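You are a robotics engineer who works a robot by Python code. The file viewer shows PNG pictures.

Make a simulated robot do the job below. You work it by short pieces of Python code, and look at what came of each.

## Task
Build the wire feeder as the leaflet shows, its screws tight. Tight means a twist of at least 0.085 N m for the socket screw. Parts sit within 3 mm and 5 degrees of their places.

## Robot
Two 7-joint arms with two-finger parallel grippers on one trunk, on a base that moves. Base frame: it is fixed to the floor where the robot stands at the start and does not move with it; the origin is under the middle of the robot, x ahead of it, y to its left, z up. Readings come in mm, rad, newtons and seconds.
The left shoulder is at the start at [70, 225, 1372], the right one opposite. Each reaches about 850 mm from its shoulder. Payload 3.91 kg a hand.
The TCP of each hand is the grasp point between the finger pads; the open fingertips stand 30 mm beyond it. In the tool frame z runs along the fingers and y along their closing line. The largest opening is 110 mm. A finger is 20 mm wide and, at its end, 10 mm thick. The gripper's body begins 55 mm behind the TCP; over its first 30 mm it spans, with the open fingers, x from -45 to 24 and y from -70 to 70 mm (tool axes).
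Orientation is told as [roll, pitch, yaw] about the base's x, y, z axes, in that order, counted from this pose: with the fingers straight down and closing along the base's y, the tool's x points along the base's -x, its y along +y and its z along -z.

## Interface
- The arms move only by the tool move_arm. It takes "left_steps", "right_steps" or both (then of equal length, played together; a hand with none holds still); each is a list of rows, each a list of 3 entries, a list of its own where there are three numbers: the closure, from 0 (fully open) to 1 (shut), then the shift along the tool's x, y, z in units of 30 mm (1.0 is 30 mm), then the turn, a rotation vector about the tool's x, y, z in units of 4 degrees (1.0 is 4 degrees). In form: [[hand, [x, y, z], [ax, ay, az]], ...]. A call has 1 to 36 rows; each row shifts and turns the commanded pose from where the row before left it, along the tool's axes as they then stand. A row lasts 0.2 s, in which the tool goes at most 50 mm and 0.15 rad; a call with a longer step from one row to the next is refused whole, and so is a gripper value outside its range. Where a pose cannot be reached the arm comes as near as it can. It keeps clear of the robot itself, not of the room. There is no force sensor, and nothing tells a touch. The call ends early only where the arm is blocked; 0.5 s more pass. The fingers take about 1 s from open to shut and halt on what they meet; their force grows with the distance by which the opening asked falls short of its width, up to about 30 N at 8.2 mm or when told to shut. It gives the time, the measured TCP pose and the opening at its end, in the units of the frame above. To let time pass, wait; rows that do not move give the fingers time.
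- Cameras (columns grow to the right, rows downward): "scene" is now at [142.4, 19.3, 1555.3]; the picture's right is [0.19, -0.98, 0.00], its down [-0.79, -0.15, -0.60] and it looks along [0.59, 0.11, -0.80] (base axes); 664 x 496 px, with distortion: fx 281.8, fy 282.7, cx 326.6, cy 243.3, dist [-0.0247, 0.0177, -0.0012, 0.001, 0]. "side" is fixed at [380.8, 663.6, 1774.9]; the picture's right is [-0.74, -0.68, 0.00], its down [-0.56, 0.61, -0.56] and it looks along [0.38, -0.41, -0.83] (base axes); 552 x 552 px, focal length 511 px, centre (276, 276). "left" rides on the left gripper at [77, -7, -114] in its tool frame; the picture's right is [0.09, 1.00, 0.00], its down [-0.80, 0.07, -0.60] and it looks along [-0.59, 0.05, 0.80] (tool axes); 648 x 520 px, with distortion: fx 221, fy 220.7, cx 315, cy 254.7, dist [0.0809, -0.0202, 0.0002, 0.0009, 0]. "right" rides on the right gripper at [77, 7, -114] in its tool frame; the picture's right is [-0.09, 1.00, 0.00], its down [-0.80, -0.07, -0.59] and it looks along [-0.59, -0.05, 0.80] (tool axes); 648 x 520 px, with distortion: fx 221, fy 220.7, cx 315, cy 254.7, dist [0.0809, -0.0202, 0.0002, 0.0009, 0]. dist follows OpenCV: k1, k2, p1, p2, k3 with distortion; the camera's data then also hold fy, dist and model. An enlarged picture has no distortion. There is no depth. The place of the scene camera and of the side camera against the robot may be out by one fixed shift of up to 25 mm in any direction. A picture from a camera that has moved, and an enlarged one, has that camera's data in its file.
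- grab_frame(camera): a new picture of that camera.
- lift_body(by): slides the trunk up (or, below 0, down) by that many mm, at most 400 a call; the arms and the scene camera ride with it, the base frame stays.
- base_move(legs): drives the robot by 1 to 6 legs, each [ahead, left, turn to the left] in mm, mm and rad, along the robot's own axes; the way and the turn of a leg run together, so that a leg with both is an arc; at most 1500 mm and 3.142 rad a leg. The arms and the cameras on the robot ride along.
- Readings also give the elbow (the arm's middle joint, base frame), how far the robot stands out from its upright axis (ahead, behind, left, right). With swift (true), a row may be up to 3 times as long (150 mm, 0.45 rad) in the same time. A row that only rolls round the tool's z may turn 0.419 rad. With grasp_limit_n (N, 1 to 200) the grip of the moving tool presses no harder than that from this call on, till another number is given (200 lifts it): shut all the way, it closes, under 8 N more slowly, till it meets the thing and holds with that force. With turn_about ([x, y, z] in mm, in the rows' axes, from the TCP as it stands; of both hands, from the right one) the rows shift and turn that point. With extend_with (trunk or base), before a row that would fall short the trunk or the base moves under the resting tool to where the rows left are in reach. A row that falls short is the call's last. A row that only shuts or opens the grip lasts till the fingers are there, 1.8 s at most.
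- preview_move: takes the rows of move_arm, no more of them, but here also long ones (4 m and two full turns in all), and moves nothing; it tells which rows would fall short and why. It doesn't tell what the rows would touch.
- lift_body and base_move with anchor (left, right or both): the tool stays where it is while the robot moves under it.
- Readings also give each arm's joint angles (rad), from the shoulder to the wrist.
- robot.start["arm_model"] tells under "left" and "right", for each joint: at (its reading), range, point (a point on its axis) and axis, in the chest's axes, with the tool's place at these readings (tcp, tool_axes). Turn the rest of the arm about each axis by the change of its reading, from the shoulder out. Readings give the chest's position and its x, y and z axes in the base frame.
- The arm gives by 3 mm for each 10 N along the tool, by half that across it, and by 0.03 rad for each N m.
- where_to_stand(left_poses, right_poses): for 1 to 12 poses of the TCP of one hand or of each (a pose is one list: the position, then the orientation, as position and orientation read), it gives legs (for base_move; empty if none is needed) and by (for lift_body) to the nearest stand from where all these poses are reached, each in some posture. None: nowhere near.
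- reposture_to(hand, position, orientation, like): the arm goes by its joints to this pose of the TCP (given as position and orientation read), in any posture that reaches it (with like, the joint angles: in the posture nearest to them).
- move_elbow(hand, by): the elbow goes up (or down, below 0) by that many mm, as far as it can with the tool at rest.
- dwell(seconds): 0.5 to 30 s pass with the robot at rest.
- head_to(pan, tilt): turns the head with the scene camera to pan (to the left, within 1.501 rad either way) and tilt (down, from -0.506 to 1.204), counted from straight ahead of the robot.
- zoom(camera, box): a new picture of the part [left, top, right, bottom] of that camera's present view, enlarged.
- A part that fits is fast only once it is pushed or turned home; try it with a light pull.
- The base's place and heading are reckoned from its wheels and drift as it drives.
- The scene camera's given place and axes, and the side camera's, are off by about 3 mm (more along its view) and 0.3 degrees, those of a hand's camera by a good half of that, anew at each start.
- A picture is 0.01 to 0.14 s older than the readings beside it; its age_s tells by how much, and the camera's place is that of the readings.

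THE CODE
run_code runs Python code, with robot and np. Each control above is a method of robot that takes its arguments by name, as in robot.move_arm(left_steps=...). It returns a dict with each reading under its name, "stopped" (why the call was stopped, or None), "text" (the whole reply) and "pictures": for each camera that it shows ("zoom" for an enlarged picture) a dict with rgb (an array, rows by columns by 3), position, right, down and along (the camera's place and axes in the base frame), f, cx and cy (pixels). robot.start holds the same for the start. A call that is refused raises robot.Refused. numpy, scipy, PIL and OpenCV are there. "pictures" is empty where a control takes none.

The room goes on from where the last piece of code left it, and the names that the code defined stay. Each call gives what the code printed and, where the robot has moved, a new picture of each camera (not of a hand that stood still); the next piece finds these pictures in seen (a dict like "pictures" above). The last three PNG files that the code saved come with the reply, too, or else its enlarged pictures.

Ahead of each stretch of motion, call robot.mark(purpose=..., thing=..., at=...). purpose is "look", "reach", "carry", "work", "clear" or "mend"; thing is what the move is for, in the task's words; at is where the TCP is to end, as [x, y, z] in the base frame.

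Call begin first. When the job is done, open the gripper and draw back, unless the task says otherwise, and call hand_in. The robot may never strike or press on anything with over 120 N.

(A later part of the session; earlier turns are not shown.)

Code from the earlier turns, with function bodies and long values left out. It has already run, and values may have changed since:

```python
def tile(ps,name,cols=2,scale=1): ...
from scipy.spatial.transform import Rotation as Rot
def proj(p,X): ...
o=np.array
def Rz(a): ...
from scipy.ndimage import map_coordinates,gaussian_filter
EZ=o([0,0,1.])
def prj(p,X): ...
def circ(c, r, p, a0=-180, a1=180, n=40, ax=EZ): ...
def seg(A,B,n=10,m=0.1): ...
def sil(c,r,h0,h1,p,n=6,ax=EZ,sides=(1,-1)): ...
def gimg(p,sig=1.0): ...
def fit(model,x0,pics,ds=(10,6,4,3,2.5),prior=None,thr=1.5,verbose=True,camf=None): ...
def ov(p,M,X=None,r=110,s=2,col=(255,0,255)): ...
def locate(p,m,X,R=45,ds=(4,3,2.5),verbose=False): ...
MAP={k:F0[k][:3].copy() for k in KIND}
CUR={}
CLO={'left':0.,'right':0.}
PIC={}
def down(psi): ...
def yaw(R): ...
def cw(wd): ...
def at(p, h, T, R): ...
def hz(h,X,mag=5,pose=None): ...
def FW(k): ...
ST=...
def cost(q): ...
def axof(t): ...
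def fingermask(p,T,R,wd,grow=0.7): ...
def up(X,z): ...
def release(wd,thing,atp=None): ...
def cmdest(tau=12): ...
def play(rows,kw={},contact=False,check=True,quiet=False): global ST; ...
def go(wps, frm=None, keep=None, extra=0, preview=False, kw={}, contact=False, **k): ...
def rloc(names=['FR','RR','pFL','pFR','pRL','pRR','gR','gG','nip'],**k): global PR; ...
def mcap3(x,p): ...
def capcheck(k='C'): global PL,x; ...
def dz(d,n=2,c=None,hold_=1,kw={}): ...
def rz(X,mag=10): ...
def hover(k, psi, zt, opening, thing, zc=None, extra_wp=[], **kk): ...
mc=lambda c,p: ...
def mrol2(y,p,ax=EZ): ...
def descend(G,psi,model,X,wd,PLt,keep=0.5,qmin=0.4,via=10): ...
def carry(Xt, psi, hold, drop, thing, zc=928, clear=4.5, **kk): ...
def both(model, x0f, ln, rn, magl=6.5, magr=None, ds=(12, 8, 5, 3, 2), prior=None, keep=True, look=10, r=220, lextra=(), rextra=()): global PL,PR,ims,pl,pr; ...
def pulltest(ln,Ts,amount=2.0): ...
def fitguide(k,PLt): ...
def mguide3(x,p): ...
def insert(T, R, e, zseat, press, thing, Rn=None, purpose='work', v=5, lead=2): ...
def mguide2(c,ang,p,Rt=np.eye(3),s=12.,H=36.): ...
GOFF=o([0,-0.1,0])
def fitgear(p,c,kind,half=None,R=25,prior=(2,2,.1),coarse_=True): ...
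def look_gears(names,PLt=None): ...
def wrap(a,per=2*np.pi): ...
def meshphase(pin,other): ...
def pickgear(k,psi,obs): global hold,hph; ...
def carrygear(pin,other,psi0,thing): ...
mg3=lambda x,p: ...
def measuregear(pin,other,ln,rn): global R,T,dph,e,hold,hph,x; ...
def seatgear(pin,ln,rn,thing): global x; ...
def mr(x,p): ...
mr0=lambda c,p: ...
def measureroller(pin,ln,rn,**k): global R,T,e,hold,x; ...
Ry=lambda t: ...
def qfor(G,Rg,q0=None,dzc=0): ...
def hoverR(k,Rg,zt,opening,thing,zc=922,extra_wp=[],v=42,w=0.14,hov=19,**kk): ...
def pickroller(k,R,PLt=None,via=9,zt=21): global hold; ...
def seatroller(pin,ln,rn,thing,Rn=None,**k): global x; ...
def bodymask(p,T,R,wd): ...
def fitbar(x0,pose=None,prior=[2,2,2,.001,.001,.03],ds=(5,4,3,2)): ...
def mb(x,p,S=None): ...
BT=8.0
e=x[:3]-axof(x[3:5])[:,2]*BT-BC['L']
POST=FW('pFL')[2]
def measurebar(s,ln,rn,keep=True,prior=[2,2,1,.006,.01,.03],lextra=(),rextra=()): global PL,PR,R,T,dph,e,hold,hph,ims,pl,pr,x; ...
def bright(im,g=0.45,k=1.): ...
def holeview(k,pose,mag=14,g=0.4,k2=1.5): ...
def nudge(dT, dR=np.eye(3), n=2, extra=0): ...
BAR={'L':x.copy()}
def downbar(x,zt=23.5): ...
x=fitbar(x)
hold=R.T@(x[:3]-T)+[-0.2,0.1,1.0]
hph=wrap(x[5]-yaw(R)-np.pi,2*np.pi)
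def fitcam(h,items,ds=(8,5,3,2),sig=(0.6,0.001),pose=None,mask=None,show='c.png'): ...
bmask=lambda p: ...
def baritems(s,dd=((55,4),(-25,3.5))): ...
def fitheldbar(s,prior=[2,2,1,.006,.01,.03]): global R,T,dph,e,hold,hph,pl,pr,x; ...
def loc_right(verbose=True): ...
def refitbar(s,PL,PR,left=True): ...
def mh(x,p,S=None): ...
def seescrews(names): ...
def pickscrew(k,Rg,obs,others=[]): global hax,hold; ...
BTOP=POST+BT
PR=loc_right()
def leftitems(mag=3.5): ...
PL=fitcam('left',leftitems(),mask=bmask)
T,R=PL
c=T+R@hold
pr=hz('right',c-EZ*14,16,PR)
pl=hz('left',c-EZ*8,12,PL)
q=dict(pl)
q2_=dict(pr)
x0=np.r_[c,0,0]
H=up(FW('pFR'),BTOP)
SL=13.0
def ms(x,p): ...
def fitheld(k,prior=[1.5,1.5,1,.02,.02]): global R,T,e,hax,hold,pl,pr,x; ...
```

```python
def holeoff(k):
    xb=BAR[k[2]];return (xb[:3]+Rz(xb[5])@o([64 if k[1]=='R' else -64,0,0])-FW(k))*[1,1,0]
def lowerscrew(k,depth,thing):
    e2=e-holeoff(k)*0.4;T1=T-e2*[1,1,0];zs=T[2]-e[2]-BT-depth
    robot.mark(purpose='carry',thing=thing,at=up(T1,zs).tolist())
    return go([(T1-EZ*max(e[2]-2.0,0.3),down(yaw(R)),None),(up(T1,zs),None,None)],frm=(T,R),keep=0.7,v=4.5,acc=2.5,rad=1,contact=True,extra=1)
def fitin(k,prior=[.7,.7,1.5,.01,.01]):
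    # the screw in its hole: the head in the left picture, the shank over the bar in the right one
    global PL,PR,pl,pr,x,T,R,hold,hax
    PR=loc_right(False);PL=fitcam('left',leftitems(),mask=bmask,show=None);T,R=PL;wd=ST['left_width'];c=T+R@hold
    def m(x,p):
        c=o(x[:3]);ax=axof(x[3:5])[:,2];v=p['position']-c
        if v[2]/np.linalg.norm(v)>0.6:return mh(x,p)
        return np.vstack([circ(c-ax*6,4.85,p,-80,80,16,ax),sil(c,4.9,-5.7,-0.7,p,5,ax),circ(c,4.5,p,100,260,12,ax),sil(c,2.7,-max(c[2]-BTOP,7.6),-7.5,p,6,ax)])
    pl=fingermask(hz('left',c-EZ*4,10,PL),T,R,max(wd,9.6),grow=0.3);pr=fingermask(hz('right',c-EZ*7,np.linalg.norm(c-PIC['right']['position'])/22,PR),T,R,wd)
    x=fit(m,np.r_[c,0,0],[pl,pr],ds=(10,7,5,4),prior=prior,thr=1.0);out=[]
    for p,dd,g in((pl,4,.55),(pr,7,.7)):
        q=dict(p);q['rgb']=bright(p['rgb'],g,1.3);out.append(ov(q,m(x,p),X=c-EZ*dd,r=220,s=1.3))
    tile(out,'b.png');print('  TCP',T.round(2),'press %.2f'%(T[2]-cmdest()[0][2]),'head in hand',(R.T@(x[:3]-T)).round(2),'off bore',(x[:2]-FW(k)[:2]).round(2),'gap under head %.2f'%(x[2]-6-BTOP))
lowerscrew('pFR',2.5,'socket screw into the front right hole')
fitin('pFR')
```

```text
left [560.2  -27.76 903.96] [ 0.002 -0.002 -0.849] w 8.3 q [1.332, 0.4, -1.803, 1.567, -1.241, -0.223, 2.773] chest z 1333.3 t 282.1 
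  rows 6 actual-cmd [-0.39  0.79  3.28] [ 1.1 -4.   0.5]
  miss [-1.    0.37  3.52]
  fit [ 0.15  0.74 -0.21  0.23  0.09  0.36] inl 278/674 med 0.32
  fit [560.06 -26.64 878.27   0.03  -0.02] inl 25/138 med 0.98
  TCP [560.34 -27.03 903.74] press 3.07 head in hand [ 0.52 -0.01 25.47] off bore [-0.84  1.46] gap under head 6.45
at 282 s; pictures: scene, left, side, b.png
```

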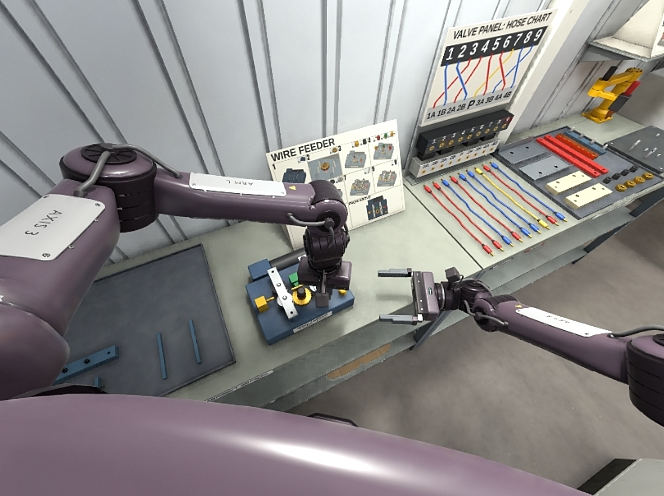

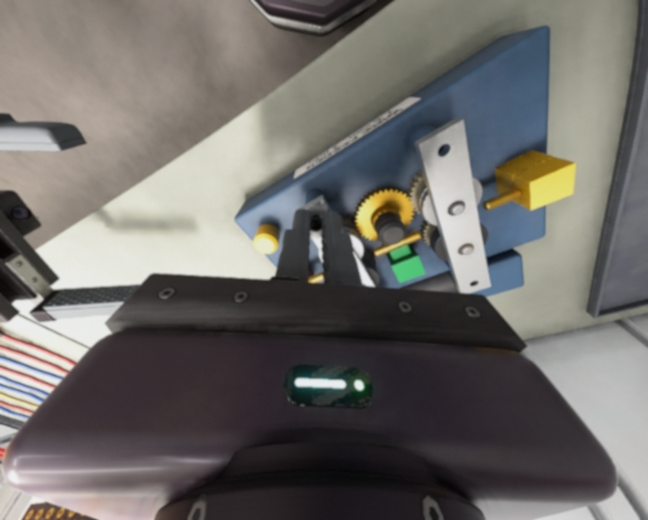

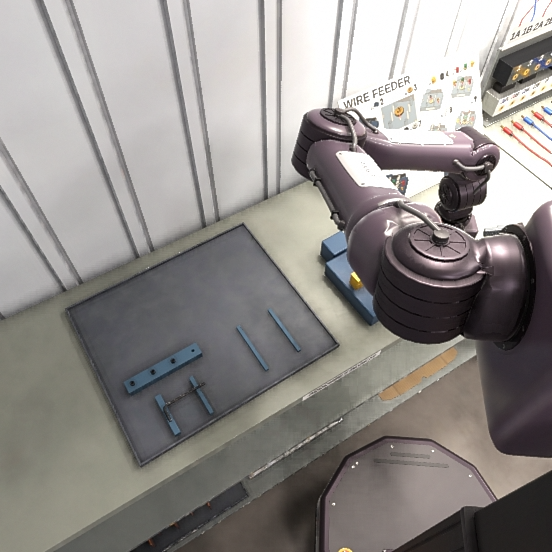

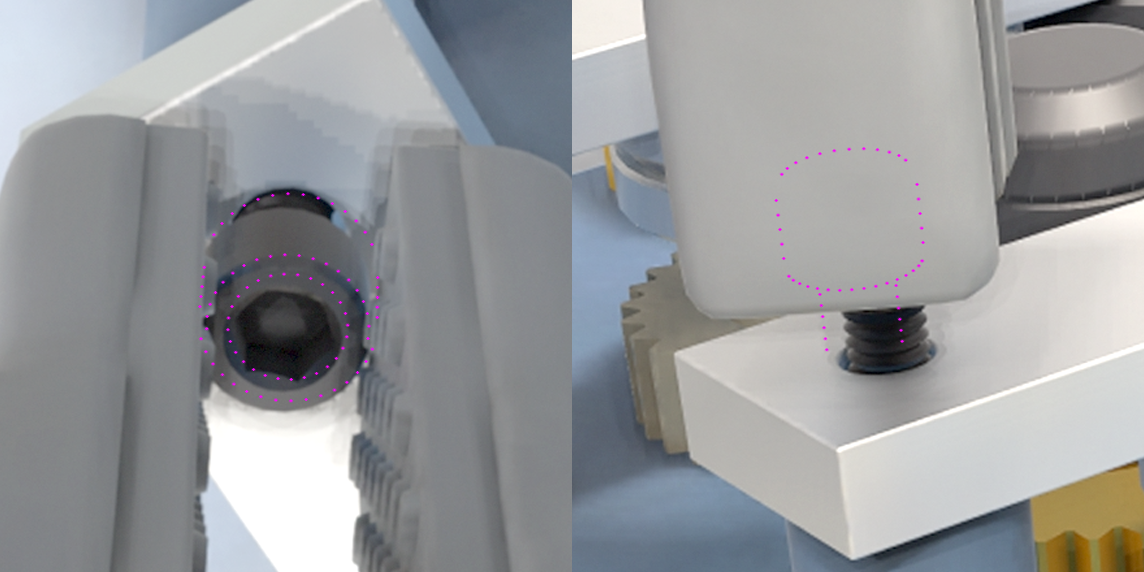

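```python
def mi(x,p):
    c=o(x[:3]);ax=axof(x[3:5])[:,2];v=p['position']-c
    if v[2]/np.linalg.norm(v)>0.6:return mh(x,p)
    return np.vstack([circ(c-ax*6,4.85,p,-80,80,16,ax),sil(c,4.9,-5.7,-0.7,p,5,ax),circ(c,4.5,p,100,260,12,ax),sil(c,2.7,-max(c[2]-BTOP,7.6),-7.,p,12,ax)])
pl=fingermask(hz('left',up(FW('pFR'),874),14,PL),T,R,9.6,grow=0.3);pr=fingermask(hz('right',up(FW('pFR'),868),22,PR),T,R,8.3,grow=0.2)
x=fit(mi,np.r_[FW('pFR')[:2],877.6,0,0],[pl,pr],ds=(14,10,7,5),prior=[1,1,2,.05,.05],thr=0.7);out=[]
for p,dd,g in((pl,4,.55),(pr,9,.7)):
    q=dict(p);q['rgb']=bright(p['rgb'],g,1.3);out.append(ov(q,np.vstack([mi(x,p),circ(up(FW('pFR'),BTOP),3.55,p,n=20)]),X=x[:3]-EZ*dd,r=260,s=1.3))
tile(out,'b.png');print(x-np.r_[FW('pFR'),0,0],R.T@(x[:3]-T))
```

```text
fit [560.89 -27.76 877.15  -0.01  -0.  ] inl 60/150 med 0.44
[-0.016  0.333 19.335 -0.009 -0.001] [-0.875 -0.134 26.589]
at 282 s; pictures: b.png
```

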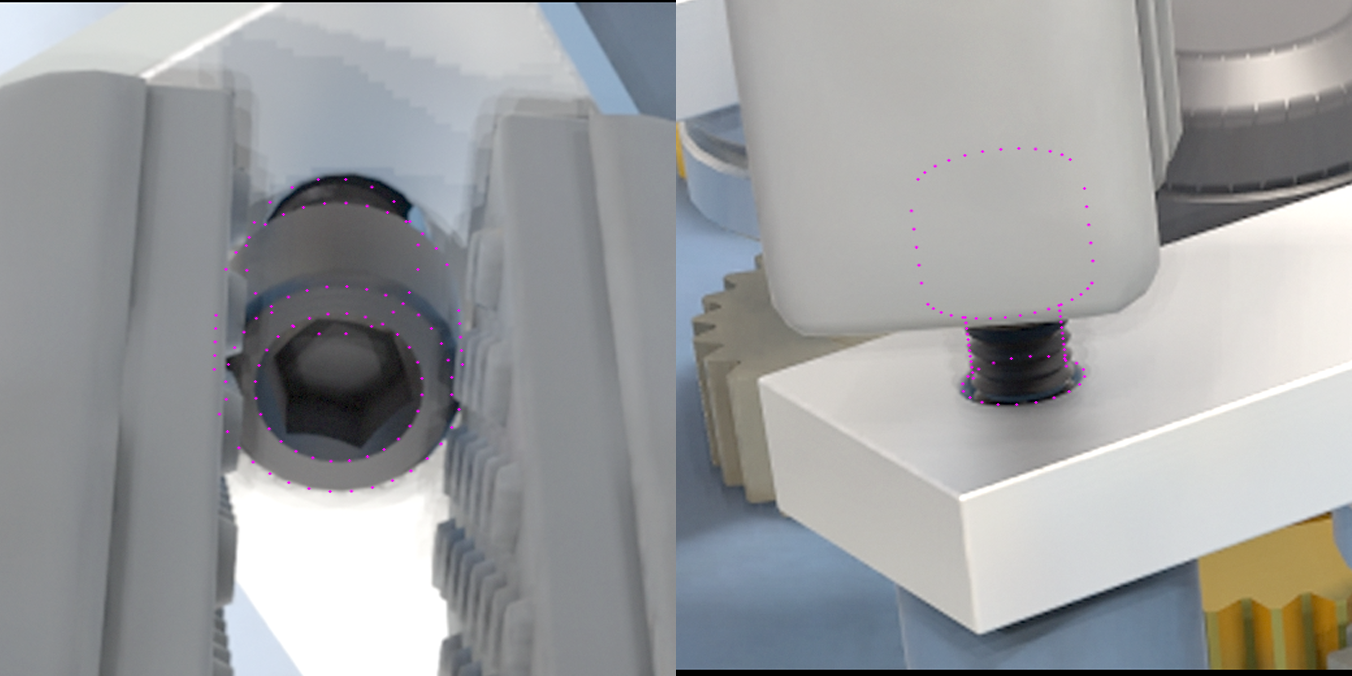

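```python
def hexm(c,ph,p,r=2.92,dz=0.25):
    V=[c+o([r*np.cos(ph+i*np.pi/3),r*np.sin(ph+i*np.pi/3),-dz]) for i in range(7)]
    return np.vstack([seg(V[i],V[i+1],8,.15) for i in range(6)])
def hexphase(c,p):
    q=dict(p);q['rgb']=bright(p['rgb'],.55,1.5)
    for kk in [k for k in q if k.startswith('_g')]:q.pop(kk)
    G=gimg(q,1.5).mean(2);phs=np.radians(np.arange(0,60,1.));sc=[]
    for ph in phs:
        a=prj(q,hexm(c,ph,q,r=2.92+0.22)[:,:3]);b=prj(q,hexm(c,ph,q,r=2.92-0.22)[:,:3])
        d=map_coordinates(G,[a[:,1],a[:,0]],order=1)-map_coordinates(G,[b[:,1],b[:,0]],order=1);sc.append(np.sqrt(np.abs(d)).mean())
    sc=o(sc);z=(sc*np.exp(6j*phs)).sum();return np.angle(z)/6,q
def roll(a,c=None,first=0.25):
    # rows that turn the hand clockwise (seen from above) by a
    c=CLO['left'] if c is None else c;n=int(np.ceil((abs(a)-2*first)/0.415))
    st=[abs(a)/2]*2 if abs(a)<=2*first else [first]+[(abs(a)-2*first)/n]*n+[first]
    return [[c,[0,0,0],[0,0,float(np.sign(a)*np.degrees(s)/4)]] for s in st]
def shiftrow(d,c=None,R=None):
    R=cmdest()[1] if R is None else R;return [[CLO['left'] if c is None else c,(R.T@o(d,float)/30).tolist(),[0,0,0]]]
def look_in(k,z0):
    global PL,PR,pl,pr,x,T,R,hph
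    PR=loc_right(False);PL=fitcam('left',leftitems(),mask=bmask,show=None);T,R=PL;wd=ST['left_width'];c=up(FW(k),z0)
    pl=fingermask(hz('left',c-EZ*3,14,PL),T,R,max(wd,9.6),grow=0.3);pr=fingermask(hz('right',c-EZ*6,np.linalg.norm(c-PIC['right']['position'])/15,PR),T,R,wd,grow=0.3)
    x=fit(mi,np.r_[c,0,0],[pl,pr],ds=(16,10,7,5),prior=[.3,.3,2,.01,.01],thr=0.7);hph,q=hexphase(x[:3],pl)
    q2_=dict(pr);q2_['rgb']=bright(pr['rgb'],.7,1.3)
    tile([ov(q,np.vstack([mi(x,pl)[::2],hexm(x[:3],hph,pl)[::2]]),X=x[:3]-EZ*3,r=220,s=1.3),ov(q2_,mi(x,pr),X=x[:3]-EZ*6,r=220,s=1.3)],'b.png')
    C=cmdest()[0];print('  TCP-bore',(T-FW(k))[:2].round(2),'cmd-bore',(C-FW(k))[:2].round(2),'press %.2f'%(T[2]-C[2]),'head in hand',(R.T@(x[:3]-T)).round(2),'gap %.2f'%(x[2]-6-BTOP),'hex %.1f deg, to hand %.1f'%(np.degrees(hph),np.degrees(wrap(hph-yaw(R),np.pi/3))))
look_in('pFR',877.15);import shutil;shutil.copy('b.png','a.png')
C=cmdest()[0];robot.mark(purpose='work',thing='turn the socket screw in, front right',at=(up(FW('pFR'),T[2]-0.9)).tolist())
play(shiftrow(up(FW('pFR'),C[2]+0.9)-C)+roll(5.45),contact=True)
look_in('pFR',876.4)
```

```text
fit [ 0.16  0.74 -0.23  0.23  0.09  0.36] inl 278/674 med 0.33
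  fit [560.89 -27.76 877.16  -0.01  -0.  ] inl 60/150 med 0.47
  TCP-bore [-0.55  1.07] cmd-bore [-0.32 -0.45] press 3.05 head in hand [-0.87 -0.13 26.57] gap 5.34 hex -16.7 deg, to hand -28.1
left [559.57 -28.89 903.27] [-0.002 -0.005 -0.015] w 8.2 q [1.681, 0.218, -2.307, 1.641, -0.855, 0.052, -2.429] chest z 1335.3 t 285.5 
  rows 15 actual-cmd [-1.34 -0.79  1.7 ] [-0.8 -6.2  1.1]
  fit [ 0.04  0.9  -0.01  0.   -0.02  0.19] inl 88/433 med 0.33
  fit [560.74 -28.02 876.41  -0.    -0.  ] inl 47/150 med 0.62
  TCP-bore [-1.3   0.11] cmd-bore [-0.  0.] press 1.68 head in hand [-1.01  0.03 26.86] gap 4.59 hex 18.2 deg, to hand 19.0
at 286 s; pictures: scene, left, side, a.png, b.png
```

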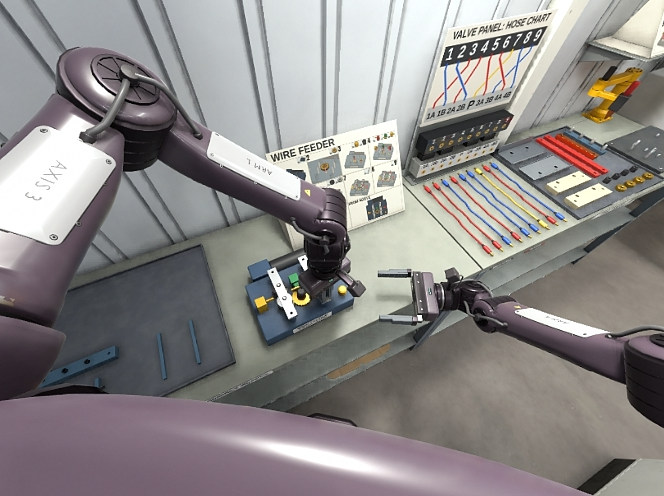

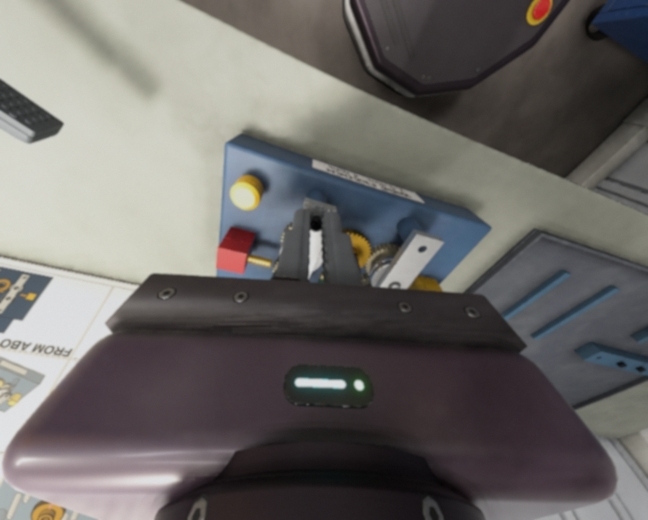

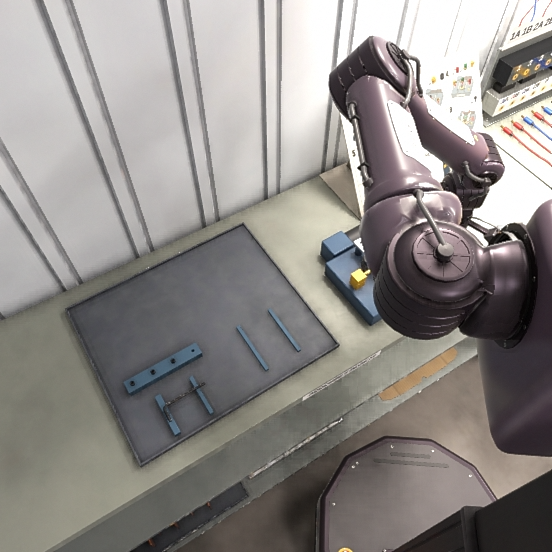

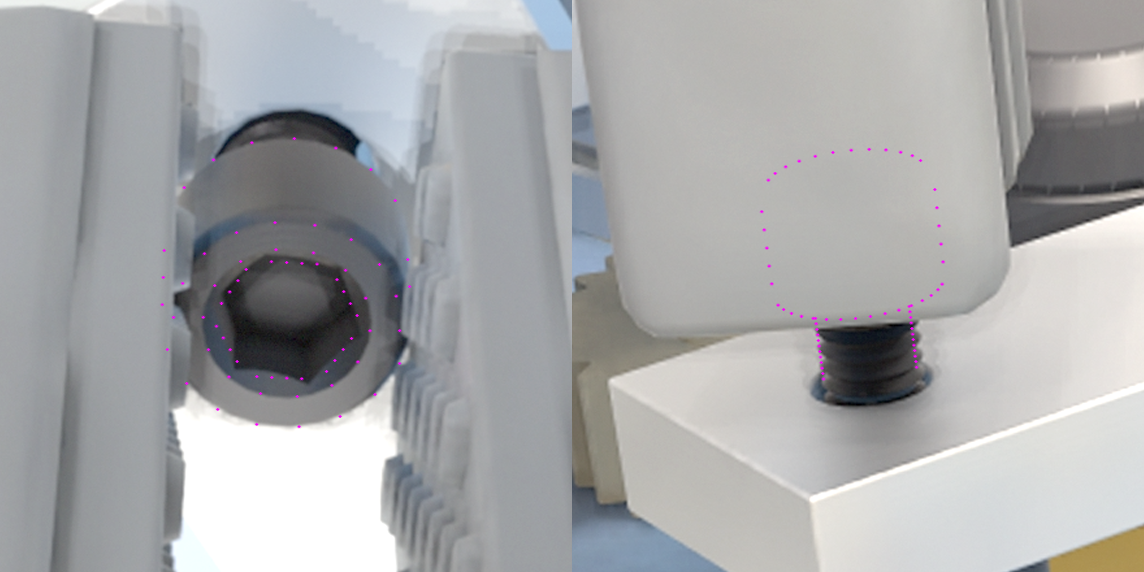

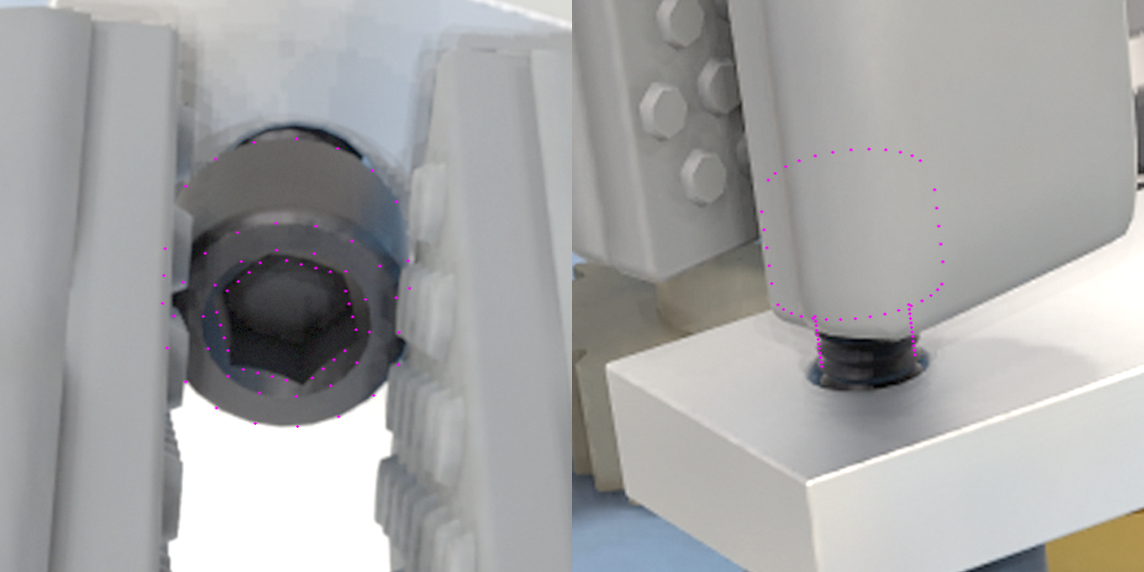

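```python
print([ (k,ST[k]) for k in ST if 'elbow' in k])
def back(k,ztcp,a,wd=17):
    C=cmdest()[0];c=float(cw(wd));tgt=up(FW(k),ztcp)
    robot.mark(purpose='work',thing='turn the socket screw in: new hold',at=tgt.tolist())
    rows=[[c,[0,0,0],[0,0,0]]]+shiftrow(tgt-C,c)+roll(-a,c)
    return play(rows)
back('pFR',876.35+23,5.45)
look_in('pFR',876.35);print([ (k,ST[k]) for k in ST if 'elbow' in k])
```

```text
[('left_elbow', [671.9, 158.7, 1353.5]), ('right_elbow', [102.9, -168.1, 1164.4])]
left [560.23 -27.   899.42] [ 0.001  0.001 -0.849] w 17.5 q [1.201, 0.417, -1.639, 1.532, -1.333, -0.332, 2.704] chest z 1335.1 t 289.8 
  rows 16 actual-cmd [-0.52  0.92  0.11] [ 2.4 -1.6  0.9]
Traceback (most recent call last):
  File "code143", line 21, in look_in
    PR=loc_right(False);PL=fitcam('left',leftitems(),mask=bmask,show=None);T,R=PL;wd=ST['left_width'];c=up(FW(k),z0)
                           ~~~~~~^^^^^^^^^^^^^^^^^^^^^^^^^^^^^^^^^^^^^^^^^
  File "code130", line 10, in fitcam
    x=fit(lambda x,p:p['M'](p),np.zeros(6),pics,ds=ds,prior=[sig[0]*.25]*3+[sig[1]*250]*3,camf=camf)
  File "code12", line 51, in fit
    S=least_squares(rs,x,loss=loss,f_scale=max(0.6,d/5),diff_step=None,max_nfev=25);x=S.x
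  File "code12", line 46, in rs
    q=cf(x,i,p);r.append((((prj(q,model(x,q)[:,:3])-e)*nn).sum(1))[ok])
                            ~~~~~~~~~~~~~~~~~~~~~~~^~
ValueError: operands could not be broadcast together with shapes (230,2) (241,2)
at 290 s; pictures: scene, left, side, 1686_zoom.png, 1687_zoom.png, 1688_zoom.png
```

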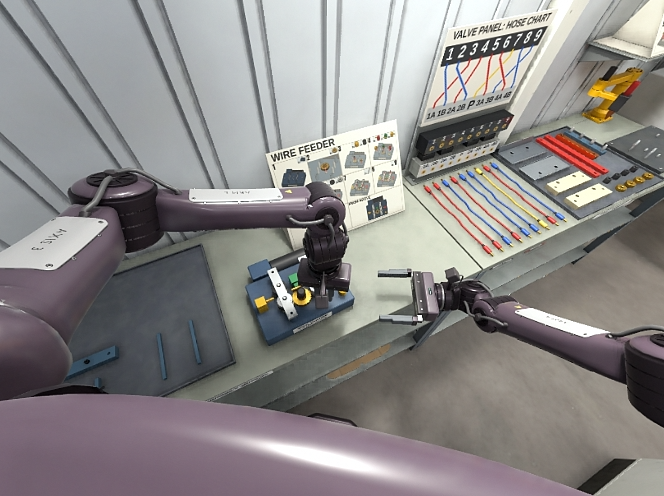

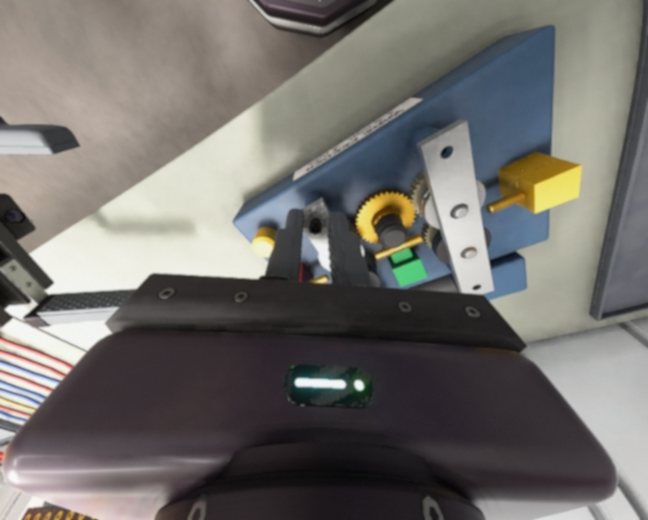

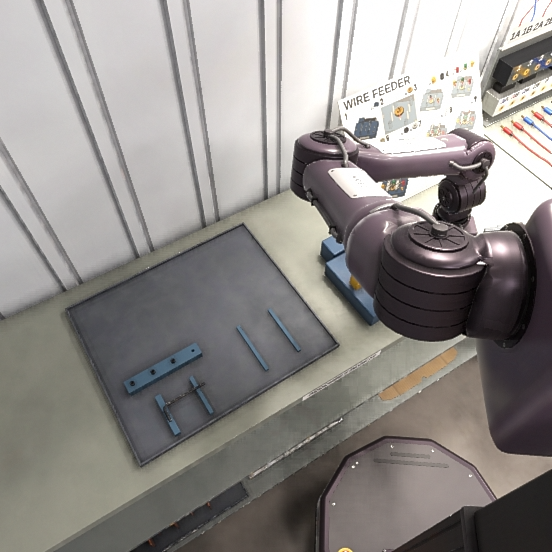

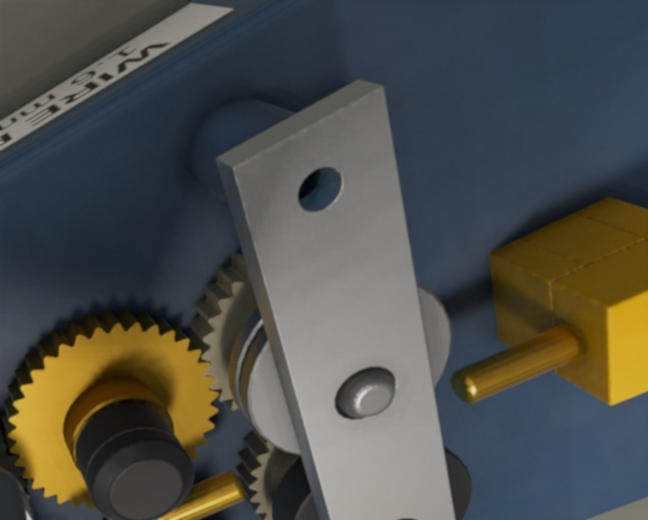

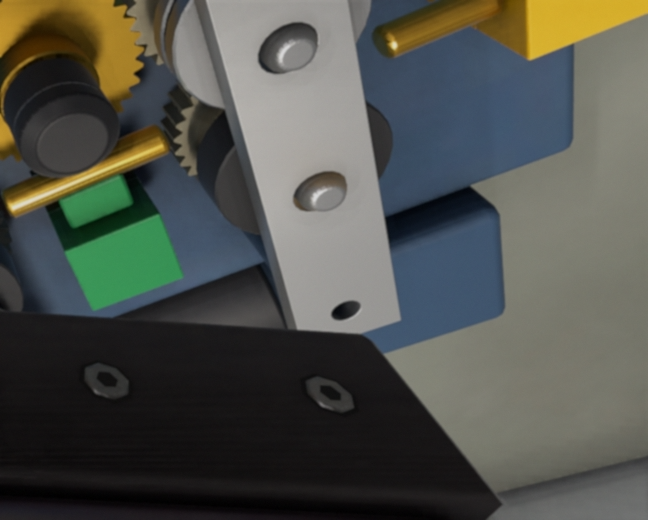

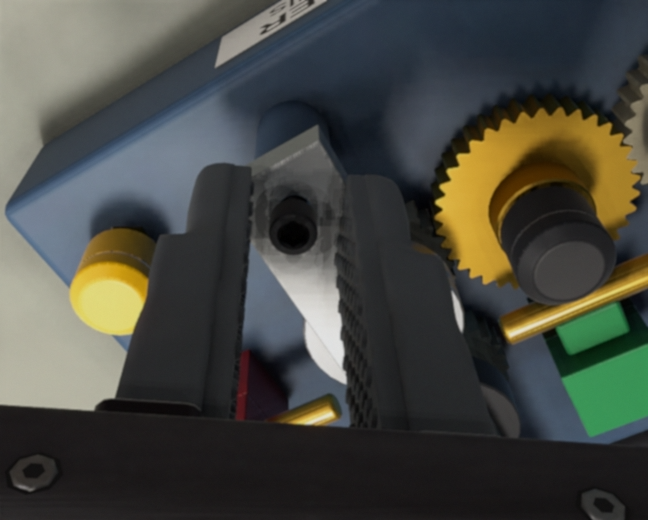

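```python
def fitcam(h,items,ds=(8,5,3,2),sig=(0.6,0.001),pose=None,mask=None,show='c.png',verbose=False):
    T0,Ra=pose or CUR[h];pics=[]
    for m,X,mag in items:
        p=hz(h,X,mag,(T0,Ra));p['M']=m(p)
        if mask:p=mask(p)
        gimg(p,1.0);pics.append(p)
    P=lambda x:(T0+x[:3],Rot.from_rotvec(x[3:]*1e-3).as_matrix()@Ra)
    def camf(x,i,p):
        q=at(p,h,*P(x));q.pop('_R',None);return q
    x=fit(lambda x,p:p['M'],np.zeros(6),pics,ds=ds,prior=[sig[0]*.25]*3+[sig[1]*250]*3,camf=camf,verbose=verbose)
    if show:tile([ov(camf(x,0,p),p['M'],X=it[1],r=300,s=0.8) for p,it in zip(pics,items)],show,3)
    return P(x)
look_in('pFR',876.35);print([ (k,ST[k]) for k in ST if 'elbow' in k])
```

```text
fit [560.83 -27.68 876.59  -0.01  -0.  ] inl 69/150 med 0.54
  TCP-bore [-0.41  1.32] cmd-bore [-0.16  0.18] press -0.09 head in hand [-0.92 -0.38 22.63] gap 4.77 hex 15.4 deg, to hand 4.0
[('left_elbow', [694.3, 219.8, 1231.7]), ('right_elbow', [104.3, -169.9, 1163.9])]
at 290 s; pictures: b.png
```

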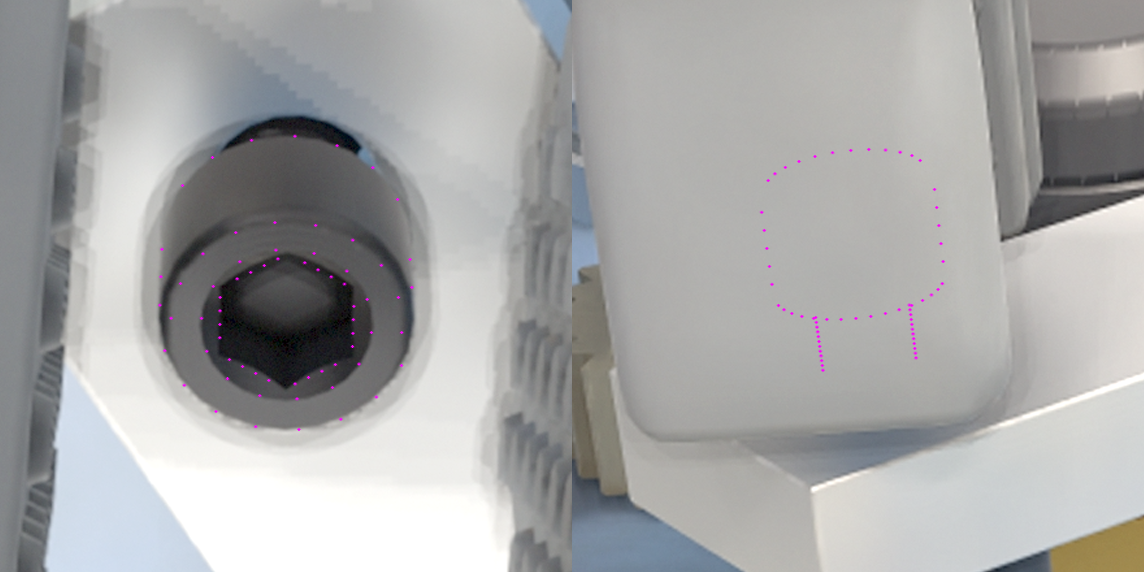

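```python
def stroke(k,a,feed=0.87,thing='turn the socket screw in'):
    C=cmdest()[0];robot.mark(purpose='work',thing=thing,at=(C-EZ*feed).tolist())
    rows=[[1.,[0,0,0],[0,0,0]]]+(shiftrow(-EZ*feed,1.) if feed else [])+roll(a,1.)
    return play(rows,contact=True)
h0=hph
stroke('pFR',5.45)
look_in('pFR',875.6);print('slip mod 60: %.1f'%np.degrees(wrap(hph-(h0-5.45),np.pi/3)))
```

```text
left [559.44 -28.81 898.38] [-0.003  0.    -0.023] w 8.3 q [1.655, 0.236, -2.285, 1.632, -0.869, 0.035, -2.459] chest z 1336.3 t 293.9 
  rows 16 actual-cmd [-1.31 -0.89 -0.06] [-1.7 -1.  -6.4]
  fit [559.97 -28.09 876.97   0.     0.01] inl 44/150 med 0.44
  TCP-bore [-1.29  0.21] cmd-bore [-0.16  0.18] press 0.29 head in hand [-0.37 -0.14 21.75] gap 5.15 hex 3.7 deg, to hand 5.1
slip mod 60: 0.6
at 294 s; pictures: scene, left, side, b.png
```

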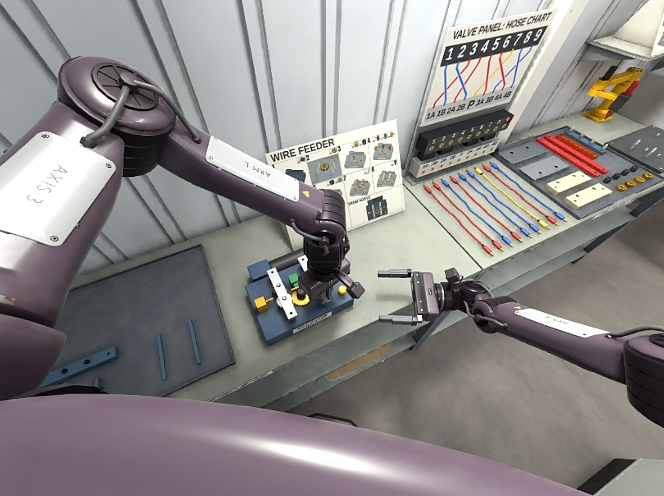

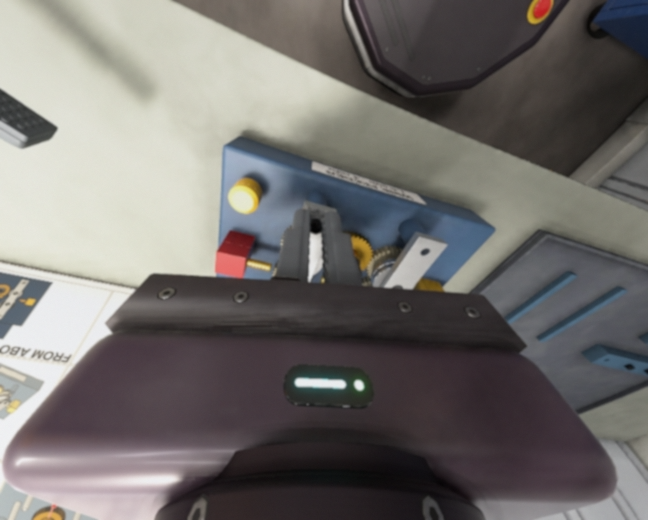

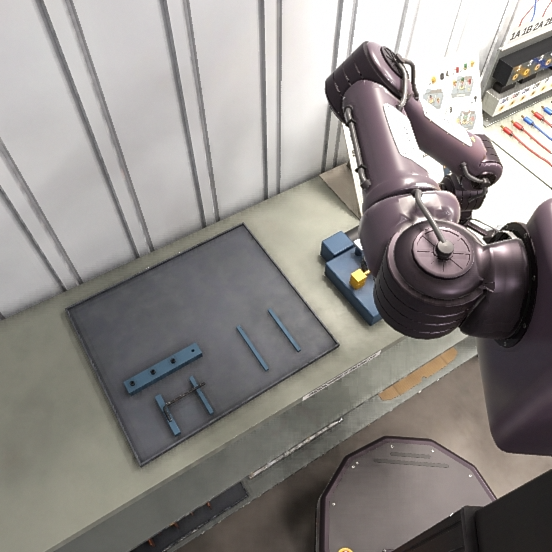

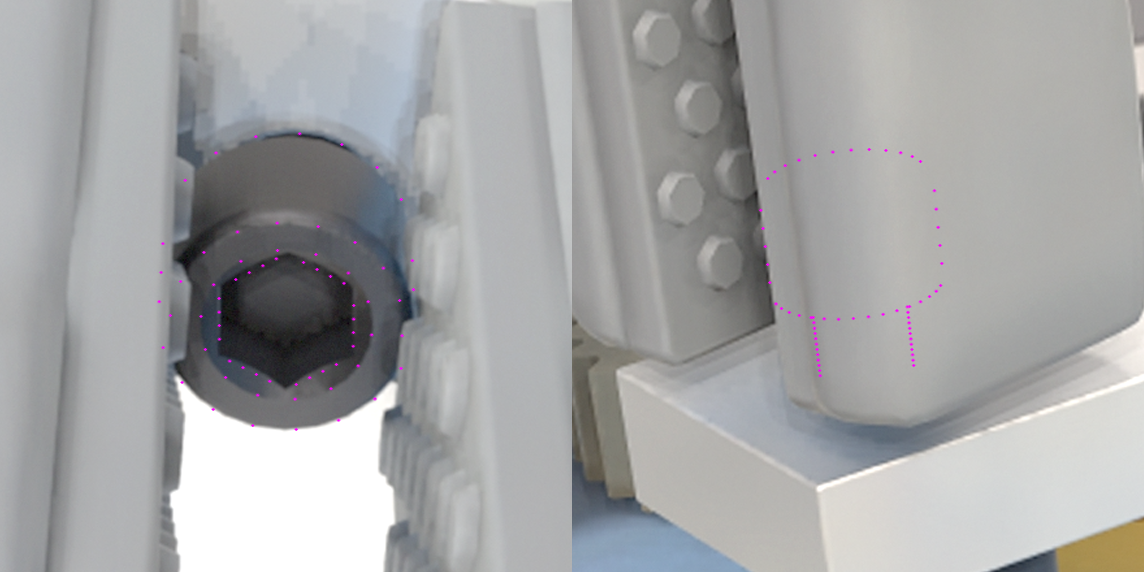

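```python
def look_in(k,z0,show='b.png'):
    global PL,PR,pl,pr,x,T,R,hph
    PL=fitcam('left',leftitems(),mask=bmask,show=None);T,R=PL;wd=ST['left_width'];c=up(FW(k),z0)
    pl=fingermask(hz('left',c-EZ*3,14,PL),T,R,max(wd,9.6),grow=0.3)
    x=fit(mh,np.r_[c,0,0],[pl],ds=(16,10,7,5),prior=[.02,.02,3,.001,.001],thr=0.7,verbose=False)
    y=locate(pl,mh,x[:3],0,ds=(7,5));hph,q=hexphase(y,pl)
    pr=hz('right',c-EZ*6,np.linalg.norm(c-PIC['right']['position'])/20);q2_=dict(pr);q2_['rgb']=bright(pr['rgb'],.7,1.3)
    tile([ov(q,np.vstack([mh(y,pl)[::2],hexm(y,hph,pl)[::2]]),X=x[:3]-EZ*3,r=220,s=1.1),ov(q2_,mi(x,pr)[:1],X=x[:3]-EZ*6,r=220,s=1.1)],show)
    C=cmdest()[0];print('  TCP-bore',(T-FW(k))[:2].round(2),'cmd-bore',(C-FW(k))[:2].round(2),'tips over bar %.2f'%(T[2]-30-BTOP),'press %.2f'%(T[2]-C[2]),'head in hand',(R.T@(y-T)).round(2),'gap %.2f'%(x[2]-6-BTOP),'hex %.1f deg, to hand %.1f'%(np.degrees(hph),np.degrees(wrap(hph-yaw(R),np.pi/3))))
def cycle(k,gap,a=5.45,ab=None,thing='turn the socket screw in',off=(0,0,0),wd=17):
    # let go, turn back by ab, take hold, turn clockwise by a; gap: what is left under the head
    ab=a if ab is None else ab;feed=min(a/2/np.pi,gap);z1=max(BTOP+gap-feed+6+23.3,BTOP+30.8);C=cmdest()[0];c=float(cw(wd))
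    tgt=up(FW(k),z1+feed)+o(off);robot.mark(purpose='work',thing=thing,at=up(tgt,z1).tolist())
    rows=[[c,[0,0,0],[0,0,0]]]+(shiftrow(tgt-C,c) if np.linalg.norm(tgt-C)>0.35 else [])+roll(-ab,c)+[[1.,[0,0,0],[0,0,0]]]+([[1.,[0,0,feed/30],[0,0,0]]] if feed>0.2 else [])+roll(a,1.)
    return play(rows,contact=True)
look_in('pFR',875.6)
gap=3.75
for i in range(2):
    h0=hph;cycle('pFR',gap);gap-=0.867
    look_in('pFR',BTOP+6+gap);print('expected gap %.2f'%gap,'slip mod 60: %.1f'%np.degrees(wrap(hph-(h0-5.45),np.pi/3)))
```

```text
TCP-bore [-1.29  0.21] cmd-bore [-0.16  0.18] tips over bar 2.90 press 0.28 head in hand [-1.27 -0.03 23.31] gap 3.59 hex 3.8 deg, to hand 5.1
left [559.46 -27.5  898.15] [-0.003  0.003 -0.021] w 8.3 q [1.665, 0.236, -2.29, 1.637, -0.862, 0.044, -2.452] chest z 1331.7 t 302.0 
  rows 32 actual-cmd [-1.44  0.6   0.15] [-2.2  2.  -4.9]
  TCP-bore [-0.96  0.36] cmd-bore [-0. -0.] tips over bar 2.12 press -0.06 head in hand [-1.01 -0.03 23.4 ] gap 2.71 hex -11.8 deg, to hand -10.6
expected gap 2.88 slip mod 60: -3.3
left [559.76 -27.32 897.45] [-0.005  0.003 -0.022] w 8.4 q [1.641, 0.239, -2.276, 1.621, -0.873, 0.031, -2.468] chest z 1336.8 t 309.6 
  rows 31 actual-cmd [-1.14  0.78  0.31] [-4.3  2.1 -5.5]
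  TCP-bore [-0.66  0.39] cmd-bore [-0. -0.] tips over bar 1.47 press 0.16 head in hand [-0.71 -0.05 23.57] gap 1.90 hex -14.6 deg, to hand -13.4
expected gap 2.02 slip mod 60: 9.4
at 310 s; pictures: scene, side, b.png
```

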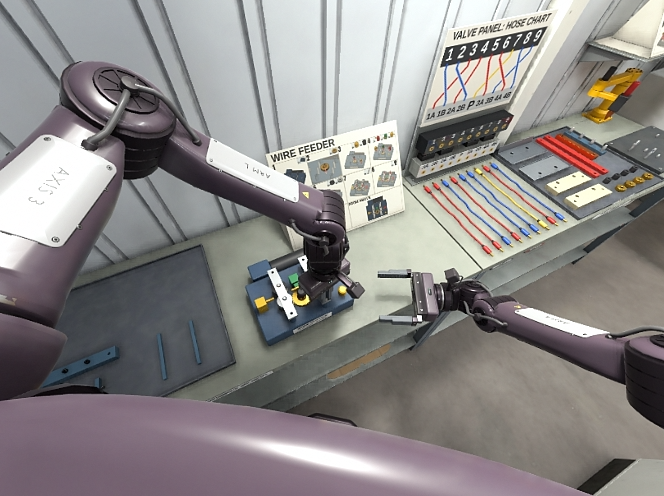

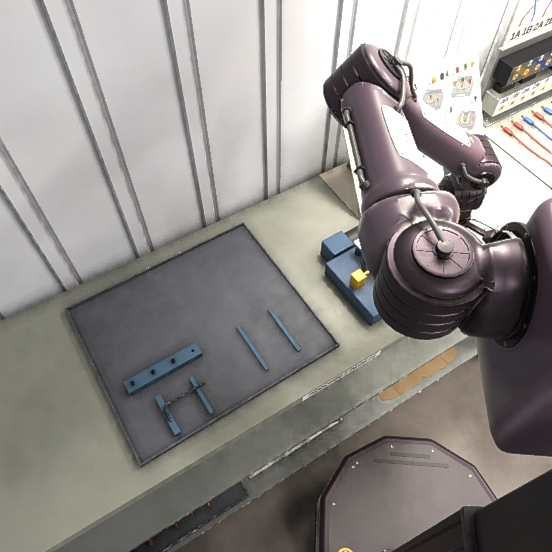

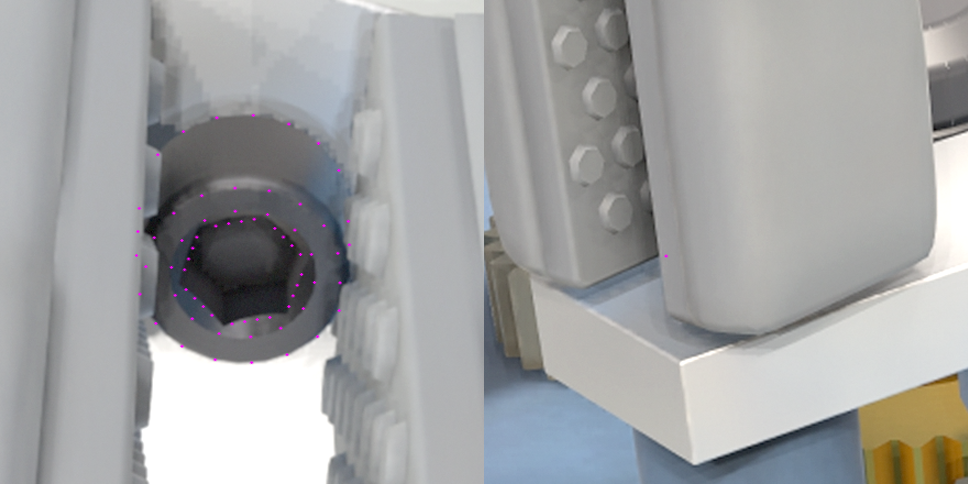

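```python
GAP={'pFR':1.9}
release(20,'socket screw, front right')
def turnwps(A,B,p0,p1,n,c=None):
    return [(A+(B-A)*i/n,down(p0+(p1-p0)*i/n),c) for i in range(1,n+1)]
def toscrew(k,p0,p1,thing):
    T,R=cmdest();G=MAP[k]-down(p1)@(o(GOFF)+[0,0,24.5]);robot.mark(purpose='reach',thing=thing,at=G.tolist())
    return go([(up(T,930),None,None)]+turnwps(up(T,930),up(G,885),p0,p1,2,float(cw(20)))+[(G+EZ*15,None,None)],rad=[18,0,28],vend=6,v=42,w=0.145)
toscrew('scr3',-6.3,-3.4,'second socket screw');Rg=down(-3.4)
obs=seescrews(['scr3','scr2','scr1'])
PR=loc_right();p=hz('right',up(FW('pFR'),868),20,PR);c=up(FW('pFR'),BTOP+6+1.9)
x=fit(mi,np.r_[c,0,0],[p],ds=(12,8,5),prior=[.2,.2,2,.001,.001],thr=.7);print('gap',x[2]-6-BTOP);tile([ov(p,mi(x,p),r=200,s=1.5)],'b.png',1)
```

```text
left [560.38 -26.96 896.24] [ 0.004 -0.003 -0.015] w 19.5 q [1.639, 0.234, -2.276, 1.62, -0.881, 0.03, -2.457] chest z 1336.6 t 310.5 
left [822.07 490.91 849.05] [0.002 0.002 2.881] w 19.5 q [1.381, 1.761, -2.26, 1.536, -0.691, 0.063, -1.145] chest z 1336.6 t 317.5 
  rows 27 actual-cmd [-0.09 -0.85 -0.07] [-1.8 -1.  -2. ]
  miss [-0.04 -1.03 -0.14]
   scr3 [ 0.22 -0.63  0.  ] q 0.82
   scr2 [ 0.15 -0.78  0.  ] q 0.77
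   scr1 [ 0.1 -0.9  0. ] q 0.80
  pose right [ 0.55 -1.09 -0.07 -0.47  0.23  0.04] res [0.4 0.2 0.9 0.7 0.6 0.7 1.9 0.4 1.2]
  fit [561.13 -27.98 872.95  -0.     0.  ] inl 33/62 med 0.51
gap 1.134246174850432
at 318 s; pictures: scene, left, side, a.png, b.png
```

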